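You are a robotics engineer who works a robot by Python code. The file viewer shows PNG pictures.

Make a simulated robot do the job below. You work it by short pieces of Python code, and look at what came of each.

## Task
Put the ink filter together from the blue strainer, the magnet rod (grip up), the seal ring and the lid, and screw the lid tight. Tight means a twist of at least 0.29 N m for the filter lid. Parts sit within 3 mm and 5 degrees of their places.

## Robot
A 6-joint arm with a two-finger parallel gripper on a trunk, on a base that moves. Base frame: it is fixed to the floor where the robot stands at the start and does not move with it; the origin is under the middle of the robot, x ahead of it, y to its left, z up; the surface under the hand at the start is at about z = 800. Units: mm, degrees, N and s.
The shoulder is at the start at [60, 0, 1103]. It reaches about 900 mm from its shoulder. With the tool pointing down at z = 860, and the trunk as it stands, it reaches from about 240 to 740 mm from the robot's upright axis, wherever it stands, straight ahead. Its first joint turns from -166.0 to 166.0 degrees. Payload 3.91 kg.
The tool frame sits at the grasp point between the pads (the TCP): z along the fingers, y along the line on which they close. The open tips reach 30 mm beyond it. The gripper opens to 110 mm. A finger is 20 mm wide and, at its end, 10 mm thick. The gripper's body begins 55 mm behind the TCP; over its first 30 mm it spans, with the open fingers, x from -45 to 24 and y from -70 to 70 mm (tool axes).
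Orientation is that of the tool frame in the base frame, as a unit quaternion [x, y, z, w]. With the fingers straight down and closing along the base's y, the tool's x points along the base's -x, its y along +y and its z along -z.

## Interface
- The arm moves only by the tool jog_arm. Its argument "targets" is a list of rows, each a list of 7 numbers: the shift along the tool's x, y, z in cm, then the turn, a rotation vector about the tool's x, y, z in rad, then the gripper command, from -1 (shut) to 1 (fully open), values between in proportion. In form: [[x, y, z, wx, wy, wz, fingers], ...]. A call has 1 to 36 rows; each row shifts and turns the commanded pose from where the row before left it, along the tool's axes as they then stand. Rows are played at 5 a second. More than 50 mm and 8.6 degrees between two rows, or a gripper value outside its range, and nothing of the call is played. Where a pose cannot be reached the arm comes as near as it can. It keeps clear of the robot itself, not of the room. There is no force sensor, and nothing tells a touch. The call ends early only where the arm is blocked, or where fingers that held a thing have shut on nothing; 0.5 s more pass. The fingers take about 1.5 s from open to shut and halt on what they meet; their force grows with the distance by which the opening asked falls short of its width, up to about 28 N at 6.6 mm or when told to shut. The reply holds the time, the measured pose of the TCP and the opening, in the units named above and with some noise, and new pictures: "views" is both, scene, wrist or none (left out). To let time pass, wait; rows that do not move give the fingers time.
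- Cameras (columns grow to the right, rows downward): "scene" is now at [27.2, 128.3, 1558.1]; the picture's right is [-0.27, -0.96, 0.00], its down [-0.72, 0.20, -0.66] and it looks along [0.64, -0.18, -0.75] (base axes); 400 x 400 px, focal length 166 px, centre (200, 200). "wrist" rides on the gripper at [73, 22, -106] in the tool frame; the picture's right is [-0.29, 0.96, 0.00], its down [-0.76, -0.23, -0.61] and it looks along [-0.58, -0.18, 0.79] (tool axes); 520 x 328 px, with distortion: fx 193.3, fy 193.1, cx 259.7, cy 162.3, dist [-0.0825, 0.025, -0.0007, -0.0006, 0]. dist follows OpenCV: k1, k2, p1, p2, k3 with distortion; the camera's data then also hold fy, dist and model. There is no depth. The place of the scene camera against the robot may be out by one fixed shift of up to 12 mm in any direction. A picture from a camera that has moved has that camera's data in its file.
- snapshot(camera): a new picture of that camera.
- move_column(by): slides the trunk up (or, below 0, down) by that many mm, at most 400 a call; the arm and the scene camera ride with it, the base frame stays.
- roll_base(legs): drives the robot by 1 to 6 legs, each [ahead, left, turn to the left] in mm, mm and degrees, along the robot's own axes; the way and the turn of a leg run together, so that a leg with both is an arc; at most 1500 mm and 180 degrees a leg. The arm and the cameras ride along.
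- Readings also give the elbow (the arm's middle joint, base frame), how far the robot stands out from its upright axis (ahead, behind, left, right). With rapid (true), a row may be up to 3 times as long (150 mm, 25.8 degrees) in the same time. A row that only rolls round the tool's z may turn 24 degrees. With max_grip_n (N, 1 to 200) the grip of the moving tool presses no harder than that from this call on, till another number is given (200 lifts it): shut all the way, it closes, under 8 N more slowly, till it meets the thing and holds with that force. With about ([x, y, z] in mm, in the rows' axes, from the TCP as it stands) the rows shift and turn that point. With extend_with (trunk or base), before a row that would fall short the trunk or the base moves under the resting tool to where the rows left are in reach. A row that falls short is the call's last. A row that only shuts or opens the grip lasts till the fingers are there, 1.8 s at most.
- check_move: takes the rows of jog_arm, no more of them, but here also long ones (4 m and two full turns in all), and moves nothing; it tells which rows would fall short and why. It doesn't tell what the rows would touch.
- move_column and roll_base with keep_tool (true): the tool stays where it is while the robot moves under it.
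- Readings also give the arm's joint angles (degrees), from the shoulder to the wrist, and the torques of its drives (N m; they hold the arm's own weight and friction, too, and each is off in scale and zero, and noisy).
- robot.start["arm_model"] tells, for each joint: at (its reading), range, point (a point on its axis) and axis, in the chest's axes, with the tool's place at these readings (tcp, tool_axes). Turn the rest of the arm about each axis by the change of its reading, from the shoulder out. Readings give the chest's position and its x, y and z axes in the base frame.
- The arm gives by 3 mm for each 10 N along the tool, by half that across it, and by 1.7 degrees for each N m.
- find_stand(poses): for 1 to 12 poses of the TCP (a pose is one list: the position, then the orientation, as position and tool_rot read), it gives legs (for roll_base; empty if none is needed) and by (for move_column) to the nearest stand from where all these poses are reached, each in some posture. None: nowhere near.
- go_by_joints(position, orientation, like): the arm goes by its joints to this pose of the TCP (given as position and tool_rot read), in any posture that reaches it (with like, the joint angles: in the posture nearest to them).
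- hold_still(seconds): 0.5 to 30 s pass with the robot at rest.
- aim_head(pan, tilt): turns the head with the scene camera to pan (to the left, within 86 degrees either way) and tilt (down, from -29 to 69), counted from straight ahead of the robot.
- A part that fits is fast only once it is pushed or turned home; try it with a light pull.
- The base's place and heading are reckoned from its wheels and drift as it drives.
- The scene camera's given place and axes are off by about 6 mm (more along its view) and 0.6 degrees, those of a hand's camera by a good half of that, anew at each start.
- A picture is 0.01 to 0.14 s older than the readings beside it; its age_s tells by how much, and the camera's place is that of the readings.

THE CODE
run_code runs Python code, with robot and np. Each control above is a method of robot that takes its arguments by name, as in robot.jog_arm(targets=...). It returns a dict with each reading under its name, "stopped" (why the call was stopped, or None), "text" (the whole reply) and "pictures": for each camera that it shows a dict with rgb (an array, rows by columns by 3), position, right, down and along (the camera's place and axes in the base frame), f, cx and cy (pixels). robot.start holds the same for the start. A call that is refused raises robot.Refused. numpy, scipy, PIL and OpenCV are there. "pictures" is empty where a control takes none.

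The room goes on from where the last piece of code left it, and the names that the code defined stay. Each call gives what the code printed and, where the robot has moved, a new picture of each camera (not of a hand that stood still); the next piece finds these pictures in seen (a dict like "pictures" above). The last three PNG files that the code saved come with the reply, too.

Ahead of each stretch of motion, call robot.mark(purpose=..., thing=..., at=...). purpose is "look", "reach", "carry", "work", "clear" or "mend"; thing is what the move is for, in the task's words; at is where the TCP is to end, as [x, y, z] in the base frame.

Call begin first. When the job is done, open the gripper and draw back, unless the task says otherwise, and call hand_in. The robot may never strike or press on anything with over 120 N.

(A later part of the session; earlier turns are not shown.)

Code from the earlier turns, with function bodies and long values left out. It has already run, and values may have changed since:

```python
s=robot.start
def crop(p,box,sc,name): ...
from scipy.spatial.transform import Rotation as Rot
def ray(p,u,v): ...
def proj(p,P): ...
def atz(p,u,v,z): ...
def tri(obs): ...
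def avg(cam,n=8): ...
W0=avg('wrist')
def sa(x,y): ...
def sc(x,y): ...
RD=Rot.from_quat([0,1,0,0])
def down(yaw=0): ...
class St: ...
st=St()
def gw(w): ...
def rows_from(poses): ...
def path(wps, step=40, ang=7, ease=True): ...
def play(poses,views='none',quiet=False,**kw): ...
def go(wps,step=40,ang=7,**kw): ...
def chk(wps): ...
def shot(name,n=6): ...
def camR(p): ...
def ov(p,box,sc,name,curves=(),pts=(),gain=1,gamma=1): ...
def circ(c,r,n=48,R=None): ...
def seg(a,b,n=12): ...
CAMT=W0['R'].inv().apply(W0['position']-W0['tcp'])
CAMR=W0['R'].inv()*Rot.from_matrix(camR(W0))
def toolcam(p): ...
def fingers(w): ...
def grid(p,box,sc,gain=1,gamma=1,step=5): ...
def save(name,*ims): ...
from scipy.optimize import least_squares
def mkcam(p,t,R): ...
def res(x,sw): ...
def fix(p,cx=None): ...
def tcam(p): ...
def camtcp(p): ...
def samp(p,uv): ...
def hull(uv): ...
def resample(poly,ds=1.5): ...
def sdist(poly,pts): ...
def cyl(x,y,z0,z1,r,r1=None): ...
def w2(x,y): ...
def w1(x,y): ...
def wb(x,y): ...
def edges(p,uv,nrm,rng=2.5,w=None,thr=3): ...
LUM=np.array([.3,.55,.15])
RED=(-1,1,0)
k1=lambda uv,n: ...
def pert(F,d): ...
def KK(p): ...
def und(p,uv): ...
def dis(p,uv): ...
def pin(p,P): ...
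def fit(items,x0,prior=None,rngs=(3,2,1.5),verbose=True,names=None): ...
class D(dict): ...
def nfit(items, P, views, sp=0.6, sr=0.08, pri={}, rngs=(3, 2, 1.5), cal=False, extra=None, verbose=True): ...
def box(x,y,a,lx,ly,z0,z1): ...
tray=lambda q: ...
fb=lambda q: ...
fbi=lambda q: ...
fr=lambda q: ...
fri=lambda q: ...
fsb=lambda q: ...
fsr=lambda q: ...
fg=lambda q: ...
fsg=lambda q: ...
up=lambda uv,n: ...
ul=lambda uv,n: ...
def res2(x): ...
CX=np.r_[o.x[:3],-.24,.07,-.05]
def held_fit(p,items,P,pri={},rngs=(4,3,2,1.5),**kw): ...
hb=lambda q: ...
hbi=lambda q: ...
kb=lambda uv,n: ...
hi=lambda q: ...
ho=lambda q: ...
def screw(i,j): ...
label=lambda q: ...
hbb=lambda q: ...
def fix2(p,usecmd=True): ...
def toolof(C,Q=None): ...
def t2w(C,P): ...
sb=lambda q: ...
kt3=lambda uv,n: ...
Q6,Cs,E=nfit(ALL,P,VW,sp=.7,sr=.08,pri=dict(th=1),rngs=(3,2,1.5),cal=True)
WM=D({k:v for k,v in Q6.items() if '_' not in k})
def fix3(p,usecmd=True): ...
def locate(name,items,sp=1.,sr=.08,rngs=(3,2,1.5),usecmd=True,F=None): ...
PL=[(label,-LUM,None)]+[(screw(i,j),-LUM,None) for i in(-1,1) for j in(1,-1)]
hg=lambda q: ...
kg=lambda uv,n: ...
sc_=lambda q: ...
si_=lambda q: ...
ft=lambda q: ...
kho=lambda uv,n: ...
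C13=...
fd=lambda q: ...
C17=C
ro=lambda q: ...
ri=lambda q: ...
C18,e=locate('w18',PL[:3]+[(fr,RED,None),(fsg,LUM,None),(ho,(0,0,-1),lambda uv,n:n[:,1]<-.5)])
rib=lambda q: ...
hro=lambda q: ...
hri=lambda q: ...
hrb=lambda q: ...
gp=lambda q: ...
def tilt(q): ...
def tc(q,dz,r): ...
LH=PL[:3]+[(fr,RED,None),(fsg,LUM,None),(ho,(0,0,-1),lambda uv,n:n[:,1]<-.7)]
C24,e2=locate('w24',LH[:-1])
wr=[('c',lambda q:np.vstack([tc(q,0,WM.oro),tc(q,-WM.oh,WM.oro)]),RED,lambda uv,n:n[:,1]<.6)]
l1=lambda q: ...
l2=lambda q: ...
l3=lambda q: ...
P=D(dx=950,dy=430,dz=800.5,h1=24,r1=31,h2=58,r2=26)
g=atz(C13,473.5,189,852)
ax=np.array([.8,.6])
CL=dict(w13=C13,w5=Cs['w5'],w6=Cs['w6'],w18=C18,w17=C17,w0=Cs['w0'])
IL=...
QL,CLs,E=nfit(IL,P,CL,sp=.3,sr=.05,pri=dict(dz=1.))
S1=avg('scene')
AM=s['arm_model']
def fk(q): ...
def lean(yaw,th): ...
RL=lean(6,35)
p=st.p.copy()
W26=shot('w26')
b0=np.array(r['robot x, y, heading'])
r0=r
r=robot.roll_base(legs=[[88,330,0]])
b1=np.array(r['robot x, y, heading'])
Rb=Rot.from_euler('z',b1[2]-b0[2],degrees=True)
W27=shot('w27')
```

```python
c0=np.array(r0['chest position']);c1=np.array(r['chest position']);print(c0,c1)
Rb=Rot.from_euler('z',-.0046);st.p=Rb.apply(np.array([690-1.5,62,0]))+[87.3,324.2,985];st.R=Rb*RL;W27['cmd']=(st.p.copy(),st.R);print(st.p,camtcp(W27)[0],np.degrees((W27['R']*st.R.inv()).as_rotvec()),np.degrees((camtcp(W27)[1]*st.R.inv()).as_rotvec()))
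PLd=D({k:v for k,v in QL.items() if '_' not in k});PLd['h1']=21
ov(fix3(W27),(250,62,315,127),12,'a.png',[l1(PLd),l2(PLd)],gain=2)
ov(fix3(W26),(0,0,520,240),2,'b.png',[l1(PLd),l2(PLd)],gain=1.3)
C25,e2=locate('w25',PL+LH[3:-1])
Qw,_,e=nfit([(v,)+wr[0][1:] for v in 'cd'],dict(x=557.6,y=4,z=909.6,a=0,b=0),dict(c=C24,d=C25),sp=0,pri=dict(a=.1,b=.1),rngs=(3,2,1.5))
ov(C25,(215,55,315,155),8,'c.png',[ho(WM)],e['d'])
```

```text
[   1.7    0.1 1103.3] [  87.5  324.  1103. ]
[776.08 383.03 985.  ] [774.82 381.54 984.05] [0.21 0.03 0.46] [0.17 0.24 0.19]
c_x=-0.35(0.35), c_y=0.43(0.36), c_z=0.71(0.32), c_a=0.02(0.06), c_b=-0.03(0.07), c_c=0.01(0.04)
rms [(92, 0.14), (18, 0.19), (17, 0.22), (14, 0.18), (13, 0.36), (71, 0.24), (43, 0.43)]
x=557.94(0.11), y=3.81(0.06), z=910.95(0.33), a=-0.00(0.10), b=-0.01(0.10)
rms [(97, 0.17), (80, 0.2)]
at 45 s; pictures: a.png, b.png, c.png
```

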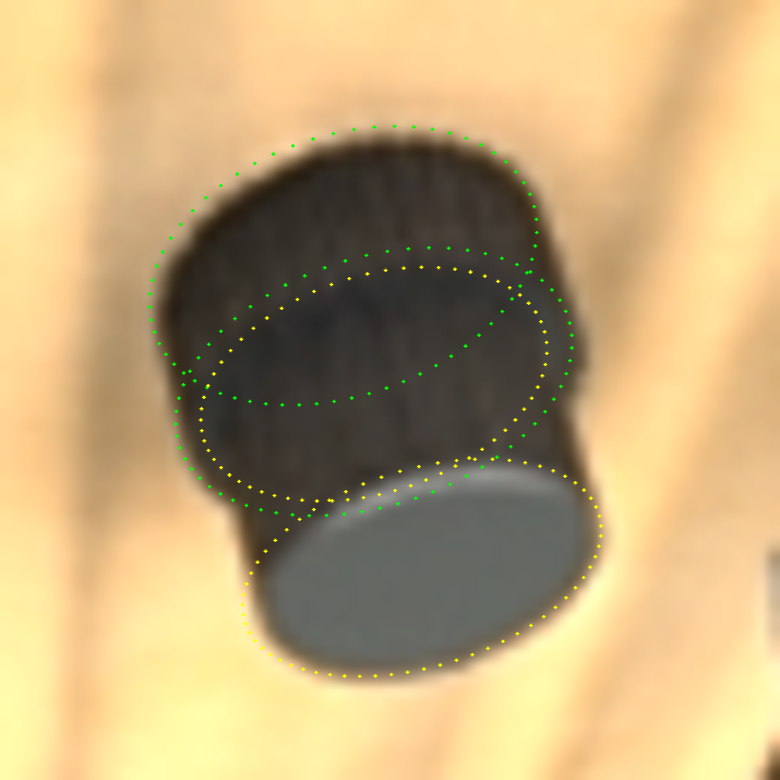

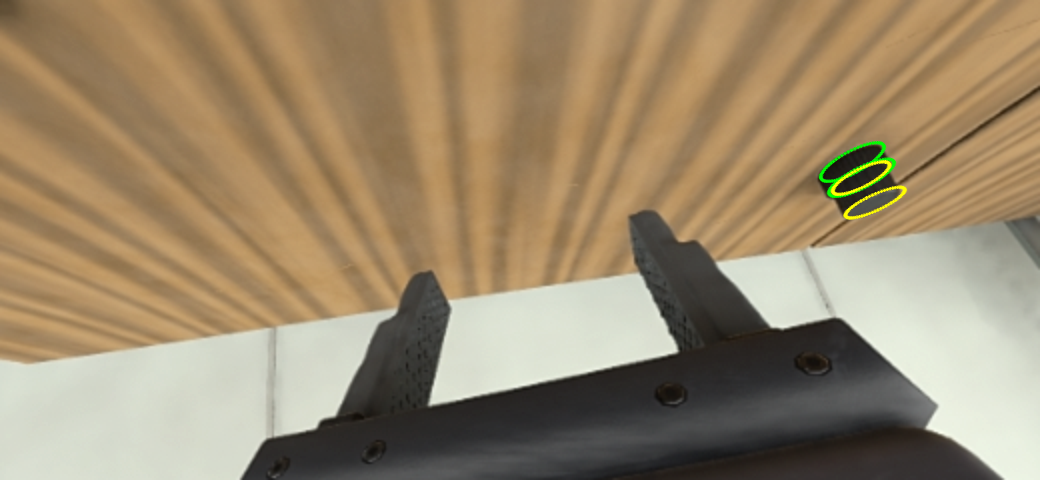

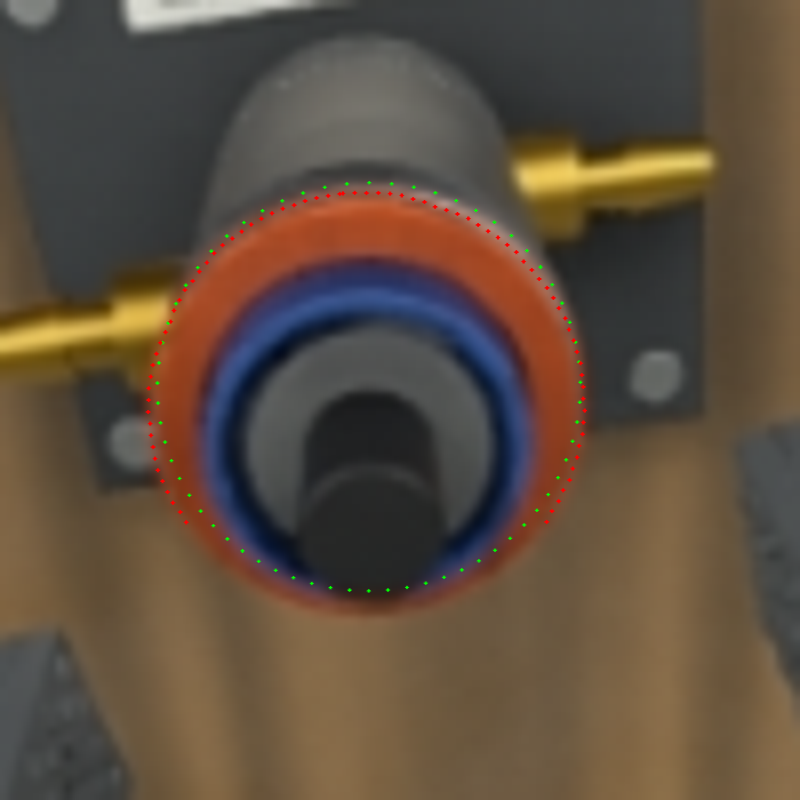

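```python
G=np.array([938.5,420.5,841]);zt=st.R.apply([0,0,1]);TG=G-18*zt;print(TG)
chk([(TG,),(TG+[0,0,30],),(TG+[-100,-80,150],),((548,3,1005),),((548,3,945),)])
robot.mark(purpose='reach',thing='lid',at=[round(float(x)) for x in TG])
r=go([(TG-90*zt,),(TG-42*zt,)],step=32)
W28=shot('w28')
axd=np.array([.27,.96])
def lid_items(v,l1,l2,l3,ax=axd): return [(v,l1,LUM,lambda uv,n:(n@ax<.1)),(v,l2,LUM,lambda uv,n:n@ax>.2),(v,l3,-LUM,lambda uv,n:n@ax<-.5)]
PLd.update(dx=938.5,dy=420.5,r2=24.5,r1=29,h1=23)
QL2,CL2,E=nfit(lid_items('a',l1,l2,l3)+lid_items('b',l1,l2,l3),PLd,dict(a=fix3(W27),b=fix3(W28)),sp=.7,sr=.1,pri=dict(dz=1.,h1=.1),rngs=(4,3,2,1.5))
ov(CL2['b'],(220,75,310,165),11,'a.png',[l1(QL2),l2(QL2)],E['b'],gain=2)
t,R=toolof(CL2['b']);print(t,t-st.p,np.degrees((R*st.R.inv()).as_rotvec()))
```

```text
[928.23 419.47 855.74]
every row is in reach
t 46.7 pos [904.3, 418.8, 891.6] err [0.04 1.74 1.45] rot err [0.13 0.17 0.32] w 75.3 stop None 
  q [-7.5, 76.4, 0.0, 36.3, -1.0, 32.4, 2.0] tq [-1.19, -25.06, 0.8, -7.12, 0.22, -0.88, 0.01]
dx=936.50(1.72), dy=419.05(0.70), dz=800.62(0.98), h1=23.00(0.10), r1=28.89(0.32), h2=51.11(0.47), r2=24.35(0.28), a_x=-0.48(0.67), a_y=-1.16(0.61), a_z=-1.04(0.63), a_a=-0.08(0.10), a_b=0.15(0.09), a_c=-0.11(0.09), b_x=0.48(0.67), b_y=1.16(0.61), b_z=0.97(0.61), b_a=0.04(0.10), b_b=-0.07(0.10), b_c=0.06(0.10)
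rms [(47, 0.12), (24, 0.23), (21, 0.29), (0, 0), (10, 0.81), (1, 0.45)]
[905.01 419.19 890.84] [0.76 2.13 0.69] [0.21 0.26 0.16]
at 47 s; pictures: scene, wrist, a.png
```

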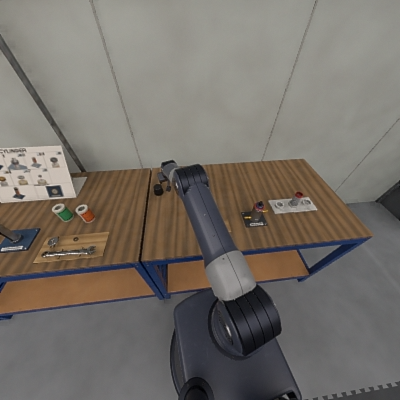

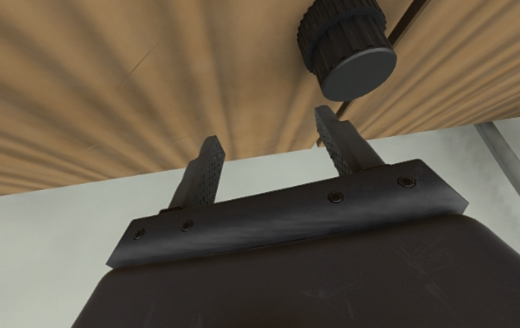

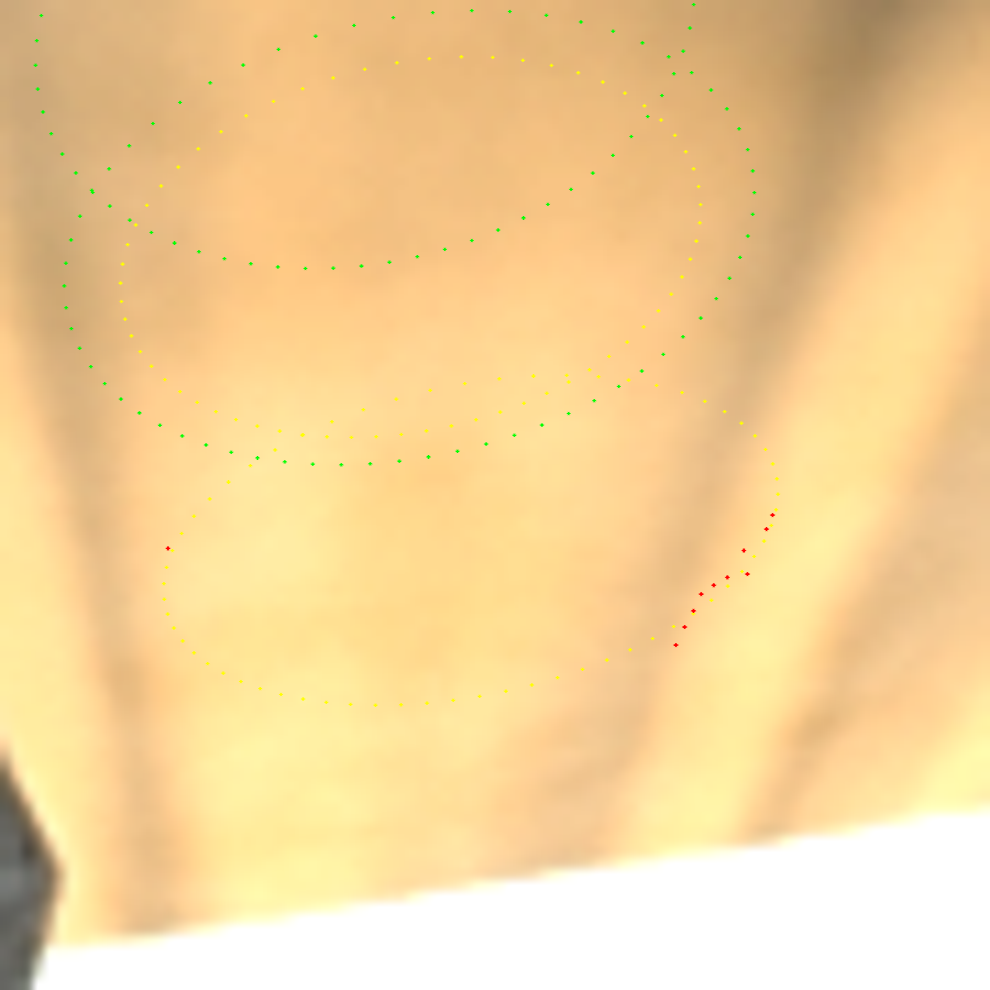

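```python
W29=shot('w29');F=fix3(W29)
print(np.abs(W29['rgb'].astype(int)-W28['rgb'])[:110,290:400].mean(),np.abs(W29['rgb'].astype(int)-W28['rgb'])[:110,100:200].mean())
g=atz(F,360,74,852);print(g)
PLd.update(dx=g[0],dy=g[1],h2=51.3)
ov(F,(285,0,410,115),9,'a.png',[l1(PLd),l2(PLd)],gain=2.5)
S2=avg('scene');save('b.png',grid(S2,(120,150,330,250),6,1.2,step=20))
```

```text
2.291074380165289 3.997757575757576
[893.8  487.66 852.  ]
at 47 s; pictures: a.png, b.png
```

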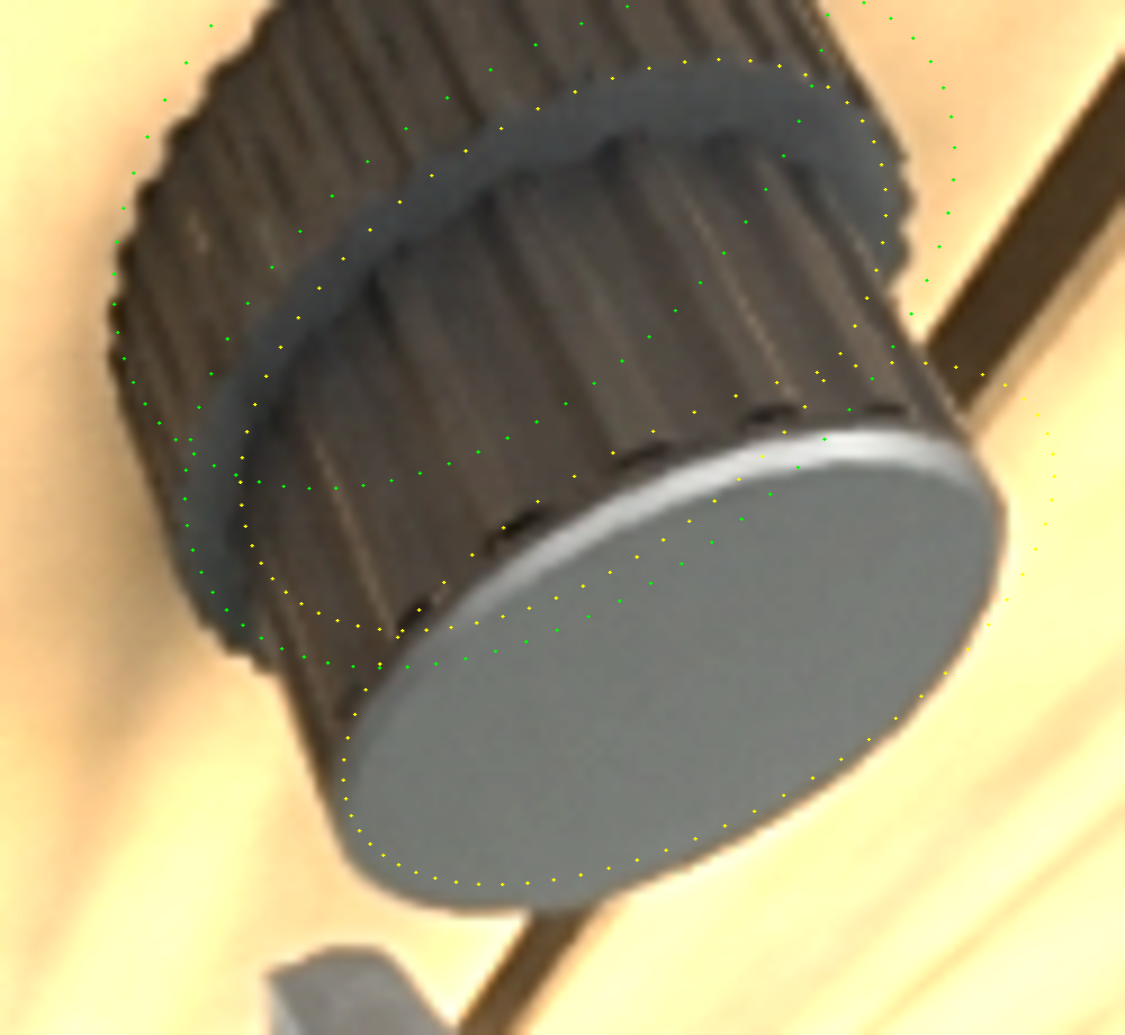

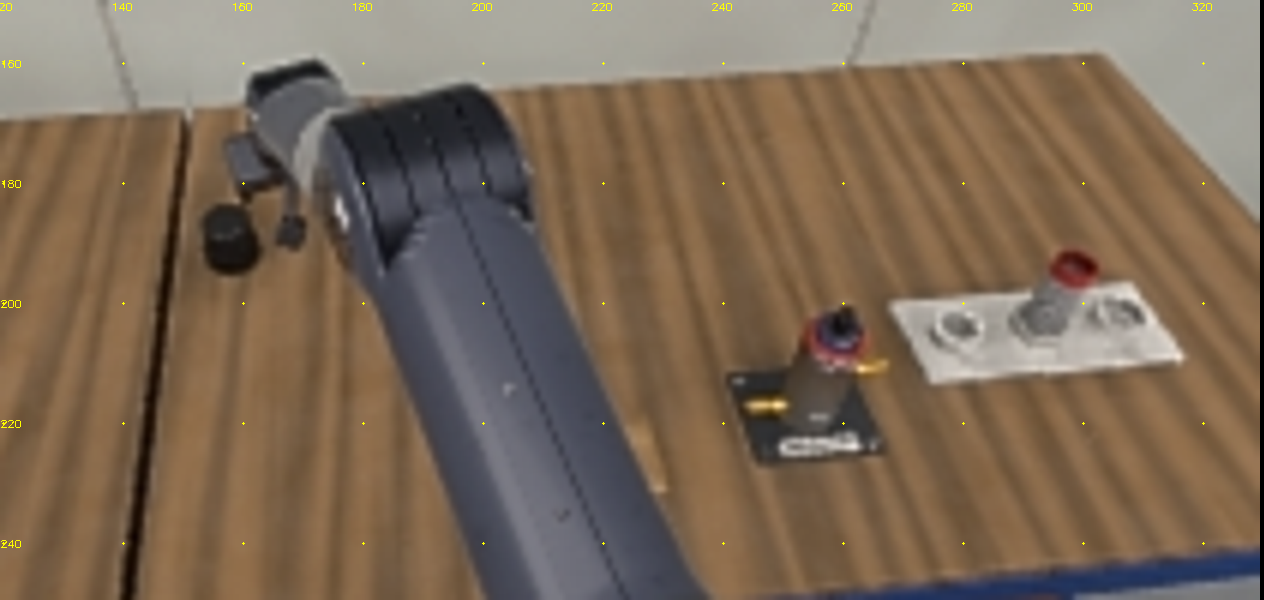

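```python
g=atz(F,359.5,74.5,850);PLd.update(dx=g[0]+3,dy=g[1]+1,h2=51.3,r2=23.5)
ax2=np.array([.47,.88])
QL2,CL2,E=nfit(lid_items('b',l1,l2,l3,ax2),PLd,dict(b=F),sp=0,pri=dict(dz=.7,h1=.1),rngs=(7,5,3,2,1.5))
ov(CL2['b'],(285,0,410,115),8,'a.png',[l1(QL2),l2(QL2)],E['b'],gain=2.5)
```

```text
dx=898.57(0.62), dy=487.42(0.37), dz=800.46(0.70), h1=23.00(0.10), r1=29.04(0.18), h2=51.16(0.31), r2=24.44(0.15)
rms [(67, 0.31), (66, 0.37), (63, 0.19)]
at 47 s; pictures: a.png
```

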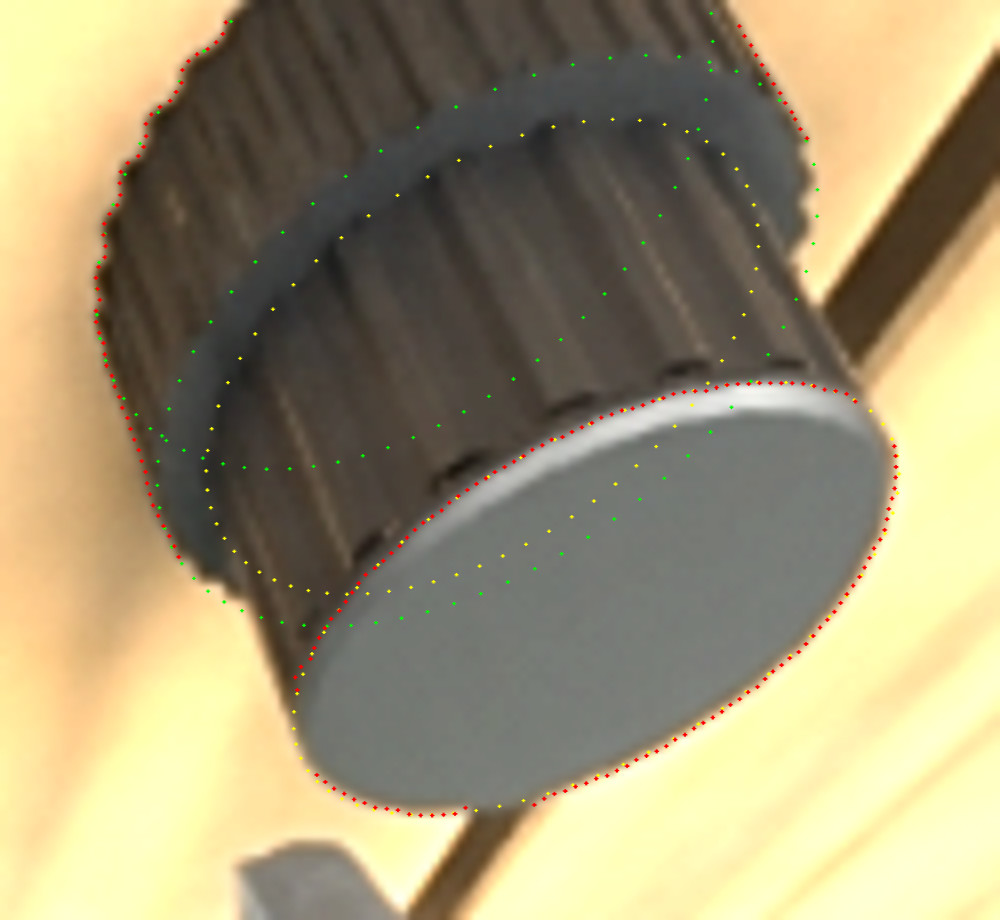

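```python
G=np.array([898.6,487.0,842.5]);TG=G-18*zt
robot.mark(purpose='reach',thing='lid',at=[round(float(x)) for x in TG])
r=go([((890,436,902),),((866,476,901),),(TG-40*zt,)],step=24)
W30=shot('w30');F=fix3(W30)
PLd=D({k:v for k,v in QL2.items() if '_' not in k})
QL3,CL3,E=nfit(lid_items('b',l1,l2,l3,ax2)+lid_items('c',l1,l2,l3),PLd,dict(b=fix3(W29),c=F),sp=.6,pri=dict(dz=.7,h1=.1),rngs=(4,3,2,1.5))
ov(CL3['c'],(210,45,320,155),9,'a.png',[l1(QL3),l2(QL3)],E['c'],gain=2.5)
t,R=toolof(CL3['c']);print(t,t-st.p,np.degrees((R*st.R.inv()).as_rotvec()))
```

```text
t 48.3 pos [866.6, 485.8, 891.9] err [1.1  2.13 1.89] rot err [0.02 0.16 0.28] w 75.3 stop None 
  q [-14.2, 71.8, 0.0, 46.2, -9.5, 27.6, 14.9] tq [-0.22, -23.46, 0.58, -6.91, 0.22, -0.66, -0.07]
dx=898.57(0.87), dy=488.16(0.51), dz=799.99(0.65), h1=23.00(0.10), r1=29.10(0.19), h2=51.21(0.32), r2=24.46(0.17), b_x=-0.12(0.49), b_y=0.62(0.49), b_z=-0.15(0.47), b_a=-0.03(0.07), b_b=0.04(0.07), b_c=0.02(0.08), c_x=0.12(0.49), c_y=-0.62(0.49), c_z=0.49(0.47), c_a=-0.01(0.08), c_b=-0.03(0.08), c_c=-0.03(0.08)
rms [(67, 0.31), (66, 0.36), (62, 0.2), (24, 0.61), (11, 1.03), (10, 0.97)]
[866.24 483.97 890.55] [0.74 0.3  0.54] [0.05 0.26 0.08]
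at 48 s; pictures: scene, wrist, a.png
```

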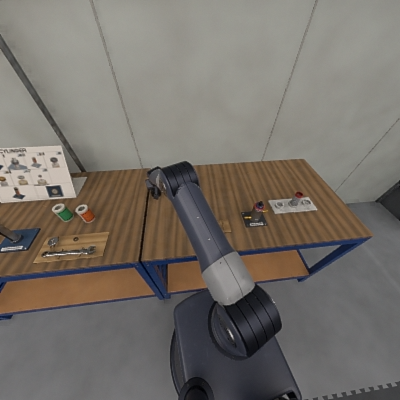

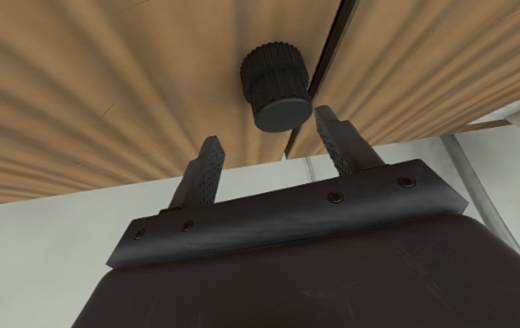

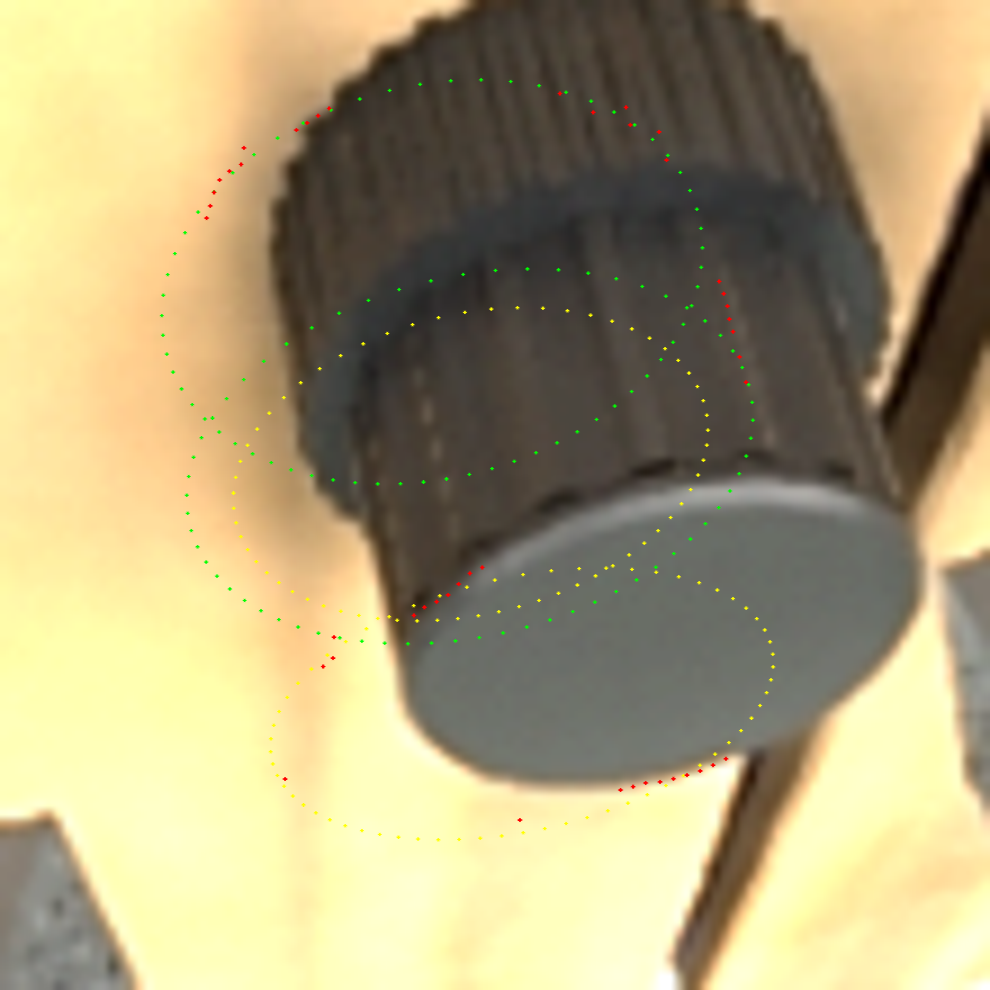

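```python
def fitlid(W,u,v):
    F=fix3(W);g=atz(F,u,v,851.5);P=D(PLd);P.update(dx=g[0],dy=g[1])
    Q,C,E=nfit(lid_items('c',l1,l2,l3),P,dict(c=F),sp=0,pri=dict(dz=1.5,h1=.1,r1=.1,r2=.1,h2=.2),rngs=(6,4,3,2,1.5));return Q,F,E['c']
Qa,F,e=fitlid(W30,283.5,115)
r=robot.hold_still(seconds=1.0);st.last=r;print(r['time_s'],r['position'])
W31=shot('w31')
Qa2,F,e=fitlid(W31,283.5,115)
print(np.abs(W30['rgb'].astype(int)-W31['rgb'])[30:140,230:320].mean())
save('a.png',grid(W30,(225,25,335,145),5,2,step=10),grid(W31,(225,25,335,145),5,2,step=10))
```

```text
dx=889.52(0.37), dy=502.35(0.08), dz=800.68(0.36), h1=23.00(0.10), r1=29.01(0.09), h2=51.19(0.16), r2=24.48(0.08)
rms [(93, 0.34), (43, 0.42), (41, 0.24)]
49.3 [866.8, 485.7, 892.1]
dx=889.46(0.37), dy=502.38(0.08), dz=800.66(0.36), h1=23.00(0.10), r1=29.00(0.09), h2=51.18(0.17), r2=24.48(0.08)
rms [(92, 0.35), (43, 0.39), (43, 0.22)]
1.0474747474747474
at 49 s; pictures: scene, wrist, a.png
```

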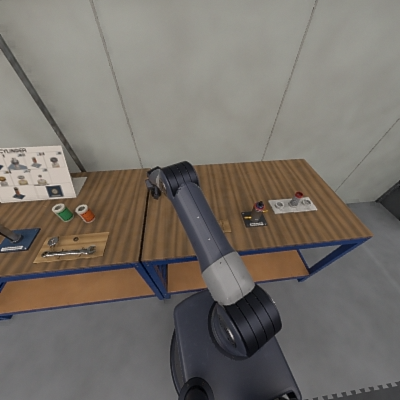

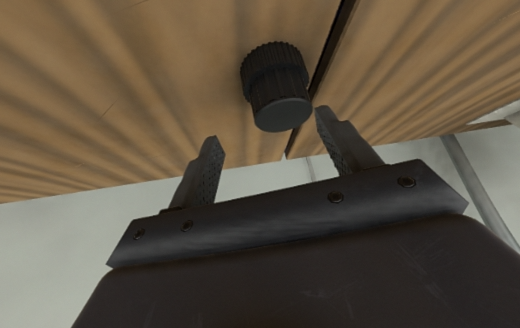

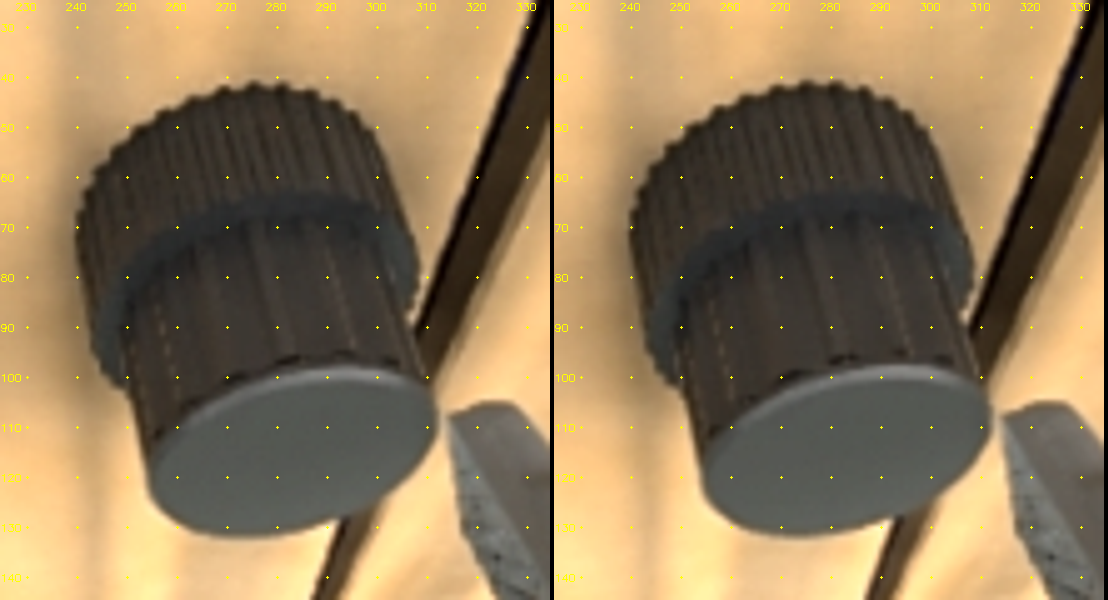

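```python
t,R=toolof(F);G=np.array([Qa2.dx,Qa2.dy,Qa2.dz+42]);TG=G-18*zt-(t-st.p);print(TG,t-st.p)
robot.mark(purpose='reach',thing='lid',at=[round(float(x)) for x in TG])
r=go([(TG-33*zt,),(TG,None,gw(68))],step=15)
W32=shot('w32');F=fix3(W32)
PLd=D({k:v for k,v in Qa2.items() if '_' not in k})
kl=lambda uv,n:(n@axd<.1)&(uv[:,1]<104)|((uv[:,0]<260)&(uv[:,1]<125)&(n@axd<.1))
IL=[('c',l1,LUM,kl),('c',l2,LUM,lambda uv,n:n@axd>.5),('c',l3,-LUM,lambda uv,n:n@axd<-.5)]
Qa3,_,E=nfit(IL,PLd,dict(c=F),sp=0,pri=dict(dz=1.5,h1=.1,r1=.1,r2=.1,h2=.2),rngs=(4,3,2,1.5))
t,R=toolof(F);print('G in tool',R.inv().apply(np.array([Qa3.dx,Qa3.dy,Qa3.dz+42])-t))
ov(F,(190,55,350,190),7,'a.png',[l1(Qa3),l2(Qa3)],E['c'],gain=2)
```

```text
[878.47 500.41 857.3 ] [0.73 0.94 0.11]
t 50.7 pos [877.8, 502.2, 856.7] err [-0.67  1.79 -0.6 ] rot err [0.01 0.27 0.28] w 68.9 stop None 
  q [-15.3, 78.1, 0.0, 39.1, -10.6, 28.6, 16.7] tq [-0.37, -24.69, 1.32, -6.64, 0.18, -0.82, -0.05]
dx=889.62(0.35), dy=502.70(0.07), dz=800.56(0.28), h1=23.00(0.10), r1=29.08(0.09), h2=51.91(0.16), r2=24.00(0.09)
rms [(98, 0.42), (46, 0.72), (48, 0.68)]
G in tool [-1.65  0.56 17.89]
at 51 s; pictures: scene, wrist, a.png
```

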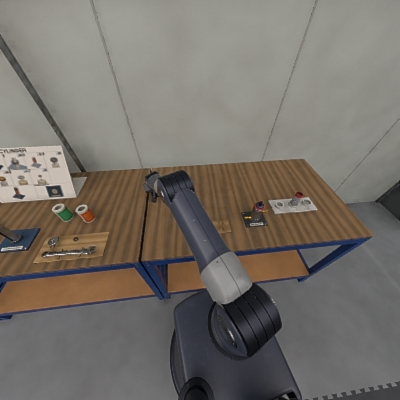

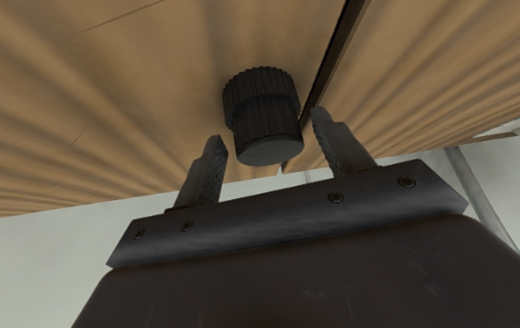

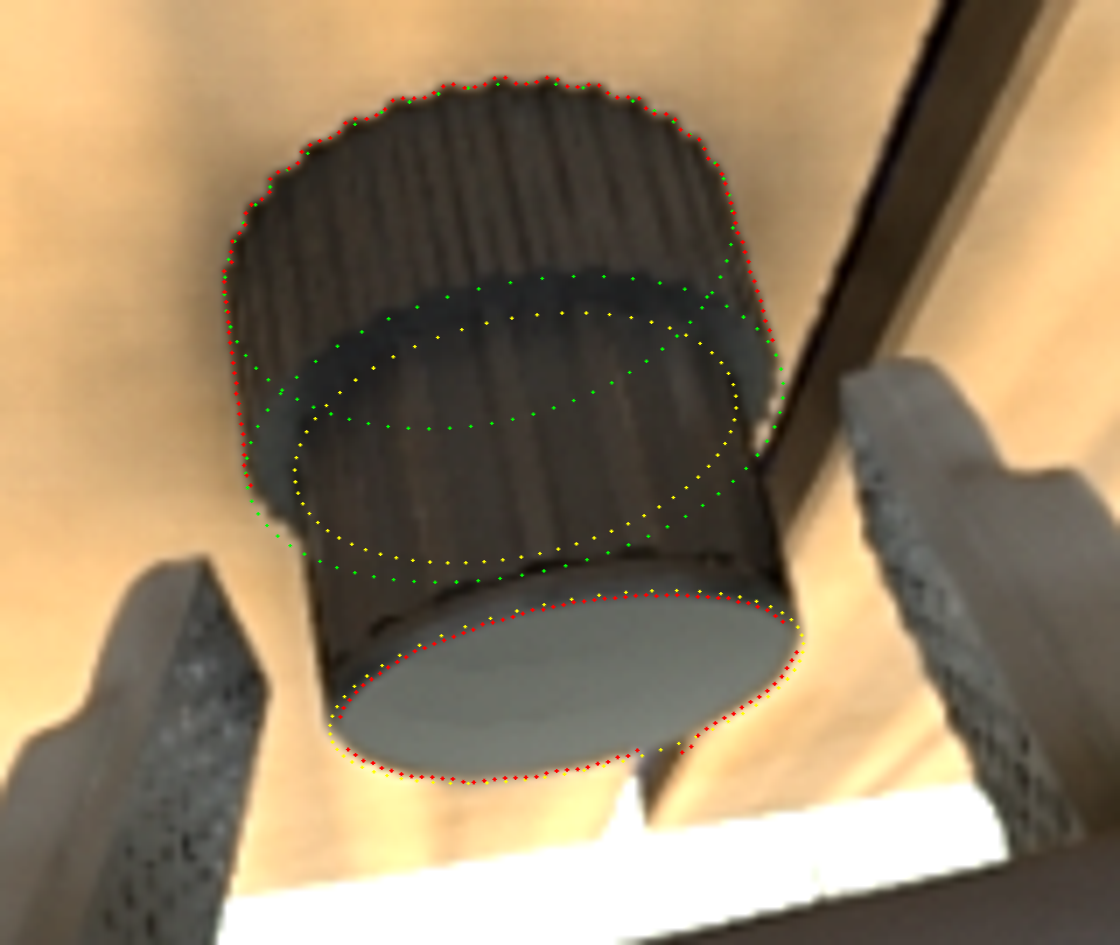

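```python
p=st.p+[.5,.4,0]
r=play([(p,st.R,gw(60)),(p,st.R,-1.)],max_grip_n=20)
W33=shot('w33')
assert 45<r['grip_width']<52
robot.mark(purpose='carry',thing='lid',at=[546,3,955])
p=st.p.copy()
wp=[(p+[-3,-2,25],),((810,400,950),),((660,180,1015),),((560,25,1020),),((546,3,1012),)]
chk(wp)
r=go(wp,step=42)
W34=shot('w34');F=fix3(W34)
ov(F,(190,0,350,180),6,'a.png',[ho(WM),circ((557.9,3.8,910.8),26),circ((557.3,3.8,921.8),19),circ((558.4,4,941.3),8)],gain=1.6)
```

```text
t 51.9 pos [877.9, 502.7, 858.2] err [-1.07  1.89  0.9 ] rot err [0.31 0.29 0.5 ] w 49.4 stop None 
  q [-15.3, 78.2, 0.0, 38.9, -10.2, 28.7, 16.6] tq [-0.92, -24.3, 0.66, -6.62, 0.05, -0.68, 0.04]
every row is in reach
t 56.5 pos [547.6, 2.6, 1011.8] err [ 1.6 -0.4 -0.2] rot err [0.31 0.29 0.5 ] w 49.1 stop None 
  q [49.2, 36.8, 0.0, 91.5, 46.6, 40.6, -88.9] tq [-1.44, -15.12, 0.86, -6.49, 0.77, 0.0, 0.02]
at 57 s; pictures: scene, wrist, a.png
```

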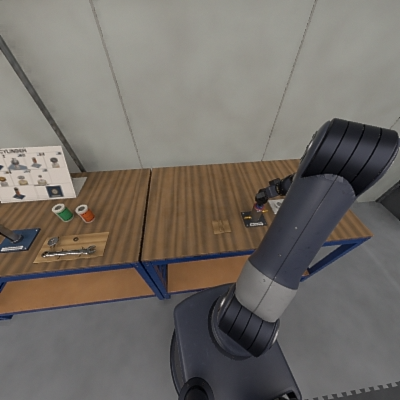

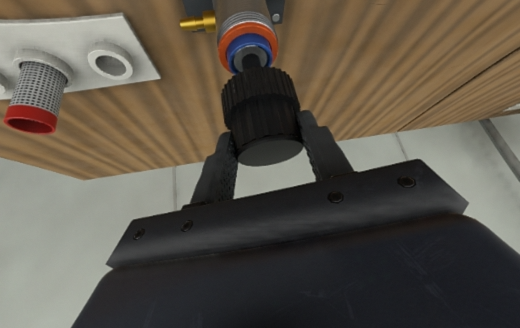

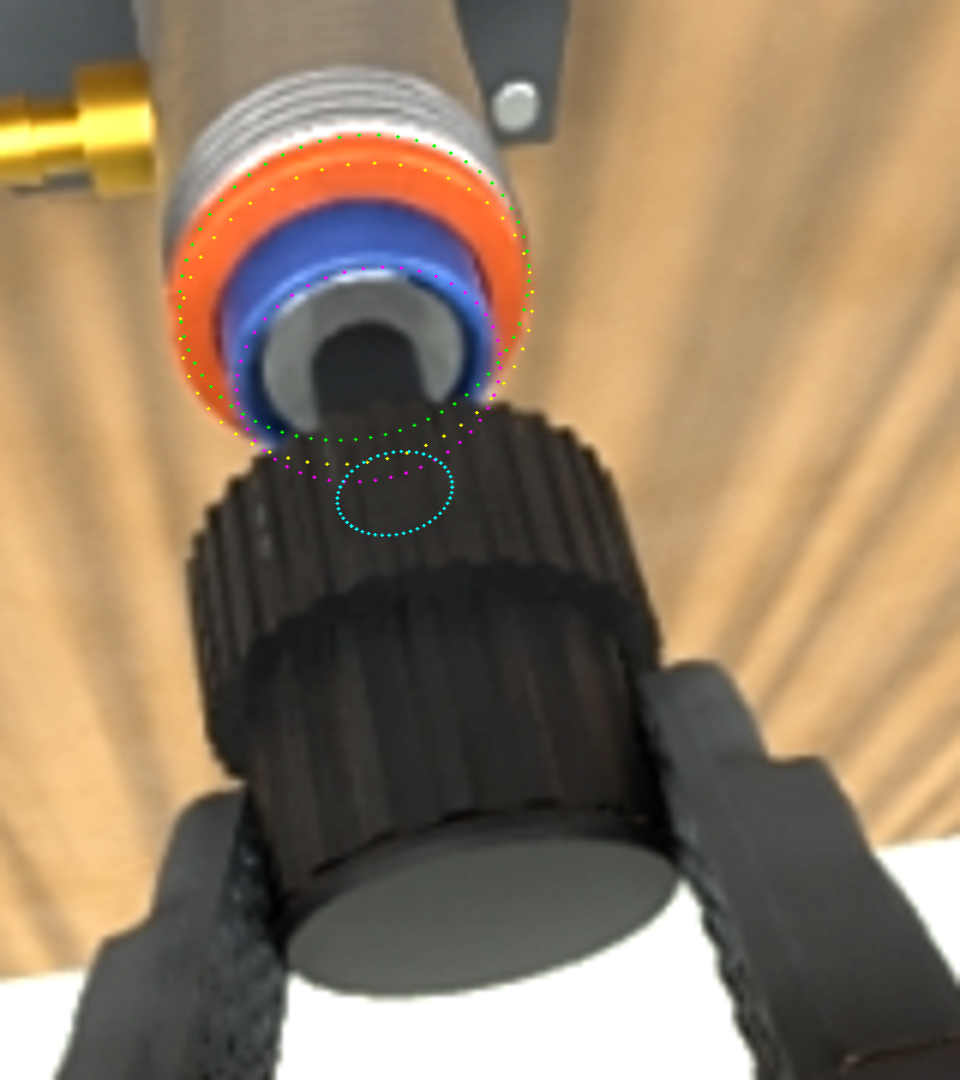

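```python
rg_=lambda q:cyl(557.93,3.8,910.85,910.85-WM.oh,WM.oro)
rgi=lambda q:circ((557.93,3.8,910.85),WM.ori,64)
cs_=lambda q:circ((557.3,3.8,921.8),18.9,64)
L34=[(rg_,RED,lambda uv,n:uv[:,1]<62),(rgi,(1,-1,0),lambda uv,n:n[:,1]<-.4),(fr,RED,None),(fsg,LUM,None),(screw(1,1),-LUM,None),(tray,(0,0,-1),lambda uv,n:(uv[:,0]>66)|(uv[:,1]<40))]
C34,e=locate('w34',L34,sp=3,sr=.3,rngs=(5,3,2,1.5))
t,R=toolof(C34);print(t,t-st.p,np.degrees((R*st.R.inv()).as_rotvec()))
ov(C34,(0,0,300,150),4,'a.png',[ho(WM),cs_(WM)],e)
# lid in tool frame
def lidpts(q,parts):
    Rl=Rot.from_rotvec(np.radians([q.a,q.b,0]))
    return np.vstack([circ(np.array([q.x,q.y,q.z])+Rl.apply([0,0,h]),r_,64,Rl) for h,r_ in parts])
m1=lambda q:lidpts(q,[(0,q.r1),(23,q.r1)]);m2=lambda q:lidpts(q,[(23,q.r2),(50,q.r2),(q.h2,q.r3)]);m3=lambda q:lidpts(q,[(q.h2,q.r3)])
kl2=lambda uv,n:(n@axd<.1)&((uv[:,1]<104)|((uv[:,0]<260)&(uv[:,1]<122)))
kl3=lambda uv,n:kl2(uv,n)&((uv[:,0]<232)|(uv[:,0]>272))
def IM(v,k): return [(v,m1,LUM,k),(v,m3,LUM,lambda uv,n:n@axd>.6),(v,m3,-LUM,lambda uv,n:n@axd<-.5)]
F33=fix3(W33)
Qm,_,E=nfit(IM('c',kl2),dict(x=889.6,y=502.7,z=800.6,a=0,b=0,r1=29.05,h2=52.3,r3=23.3,r2=24.5),dict(c=F33),sp=0,pri=dict(z=1,a=.2,b=.2,r2=.1,r1=.1))
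ov(F33,(190,55,350,190),6,'b.png',[m1(Qm),m3(Qm)],E['c'],gain=2)
t,R=toolof(F33);LB=R.inv().apply(np.array([Qm.x,Qm.y,Qm.z])-t);LA=R.inv().apply(tilt(Qm).apply([0,0,1]));print(LB,LA)
g=t2w(C34,LB);print('predicted',g,np.degrees(toolof(C34)[1].apply(LA)[:2]))
P=D(Qm);P.update(x=g[0],y=g[1],z=g[2])
Qm2,_,E=nfit(IM('c',kl3),P,dict(c=C34),sp=0,pri=dict(r2=.01,r1=.01,r3=.01,h2=.01))
ov(C34,(190,55,350,190),6,'c.png',[m1(Qm2),m3(Qm2)],E['c'],gain=2)
```

```text
c_x=2.04(0.27), c_y=0.25(0.28), c_z=-1.11(0.34), c_a=0.00(0.06), c_b=-0.29(0.06), c_c=0.12(0.05)
rms [(83, 0.23), (35, 0.26), (98, 0.49), (61, 0.37), (18, 0.44), (199, 0.64)]
[ 549.51    2.66 1009.96] [ 3.51 -0.34 -2.04] [0.31 0.19 0.33]
x=890.17(0.50), y=502.94(0.08), z=800.13(0.46), a=-0.07(0.12), b=0.04(0.17), r1=29.03(0.10), h2=52.36(0.29), r3=23.17(0.17), r2=24.50(0.10)
rms [(96, 0.32), (42, 0.2), (47, 0.14)]
[22.56 -0.22 52.85] [-0.57  0.01 -0.82]
predicted [561.11   4.   953.7 ] [-0.18  0.05]
x=561.22(0.21), y=3.93(0.08), z=953.44(0.11), a=-0.17(0.16), b=0.06(0.14), r1=29.03(0.01), h2=52.36(0.01), r3=23.17(0.01), r2=24.50(0.01)
rms [(68, 0.31), (45, 0.1), (48, 0.15)]
at 57 s; pictures: a.png, b.png, c.png
```

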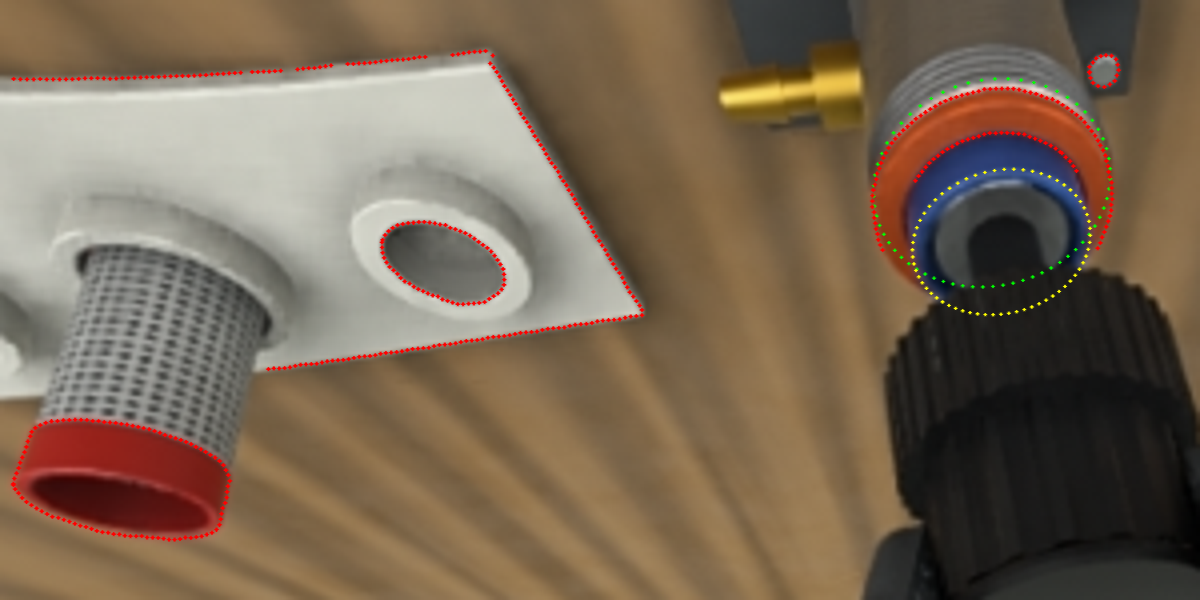

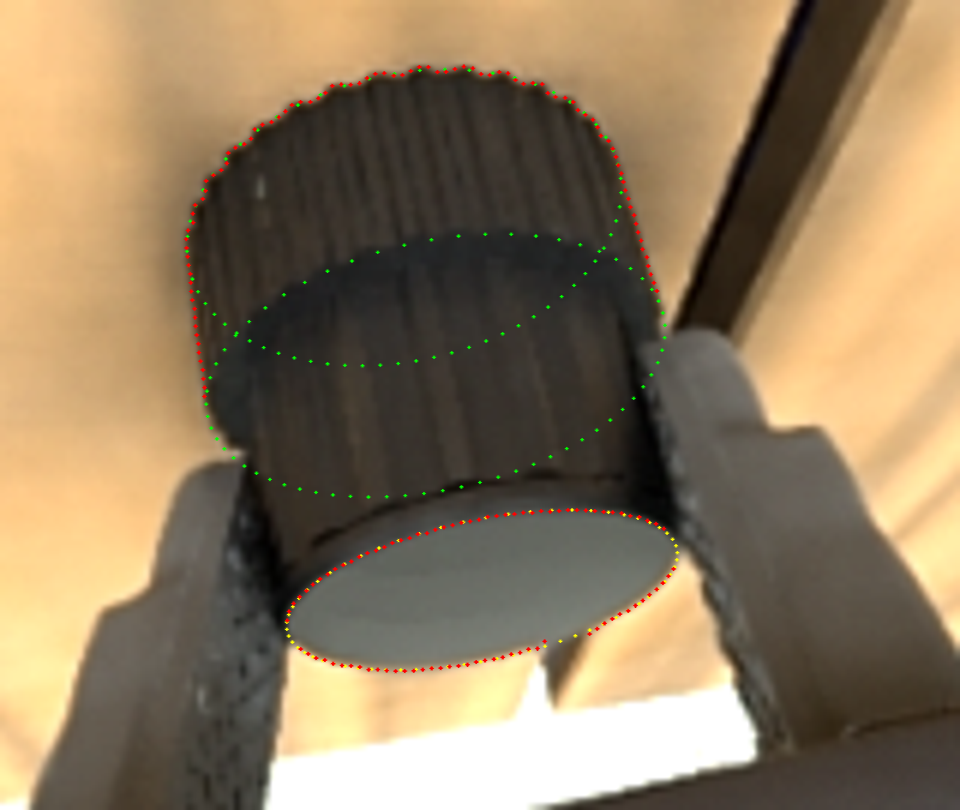

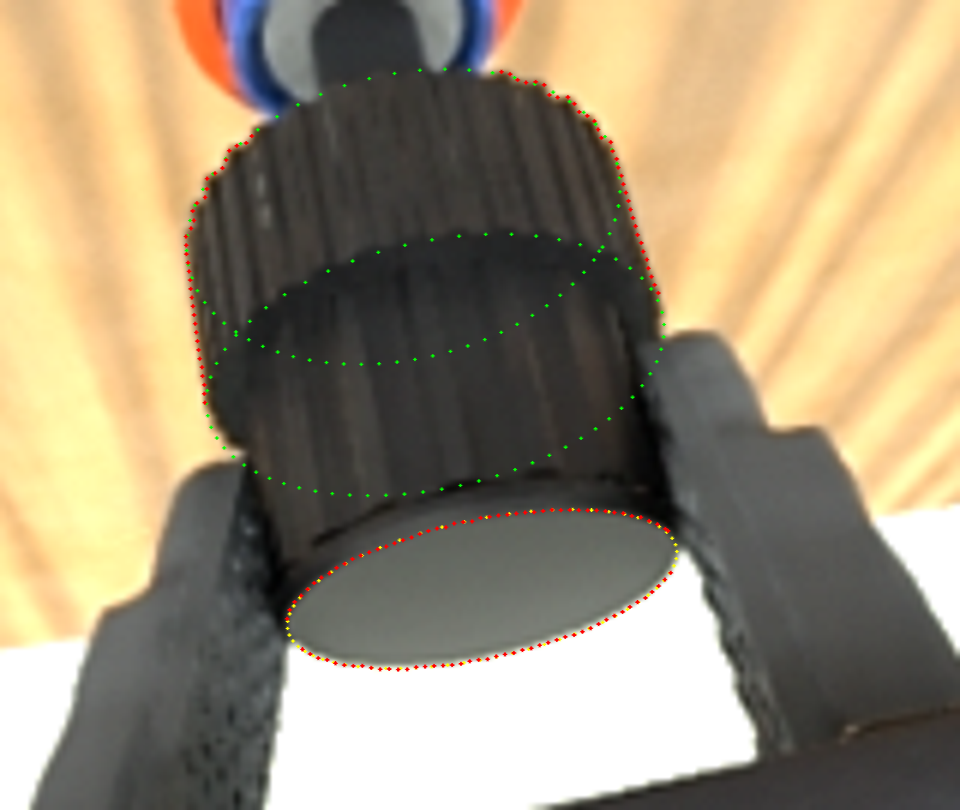

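```python
ktr=lambda uv,n:(n[:,1]>-.75)&(uv[:,0]>70)
L34[-1]=(tray,(0,0,-1),ktr)
C34,e=locate('w34',L34,sp=3,sr=.2,rngs=(5,3,2,1.5))
t,R=toolof(C34);print(t,t-st.p,np.degrees((R*st.R.inv()).as_rotvec()))
g=t2w(C34,LB);print(g)
HX=np.array([557.7,4.2]);d=HX-g[:2]
OFF=t-st.p;ROFF=R*st.R.inv()
r=go([(st.p+[d[0],d[1],-14],),(st.p+[d[0],d[1],916.5-g[2]],)],step=14)
W35=shot('w35')
def guess(W):
    Rt=ROFF*st.R;t=st.p+OFF
    return mkcam(W,t+Rt.apply(CAMT+CX[:3]),Rt*Rot.from_rotvec(np.radians(CX[3:6]))*CAMR)
F=guess(W35)
ov(F,(0,0,320,190),4,'a.png',[ho(WM),rg_(WM),fr(WM),fsg(WM),screw(1,1)(WM)])
save('b.png',grid(W35,(205,25,315,125),10,1.4))
```

```text
c_x=1.97(0.25), c_y=0.04(0.28), c_z=0.01(0.34), c_a=0.10(0.06), c_b=-0.10(0.05), c_c=0.14(0.05)
rms [(83, 0.25), (35, 0.31), (98, 0.29), (61, 0.35), (18, 0.24), (123, 0.42)]
[ 549.3     2.55 1010.7 ] [ 3.3  -0.45 -1.3 ] [0.41 0.37 0.35]
[560.72   3.99 954.4 ]
t 57.7 pos [544.6, 2.5, 973.0] err [ 1.62 -0.71 -1.1 ] rot err [0.31 0.29 0.5 ] w 49.1 stop None 
  q [49.6, 40.9, 0.0, 93.1, 52.1, 37.1, -96.1] tq [-1.28, -15.64, 0.41, -5.88, 0.61, 0.02, 0.04]
at 58 s; pictures: scene, wrist, a.png, b.png
```

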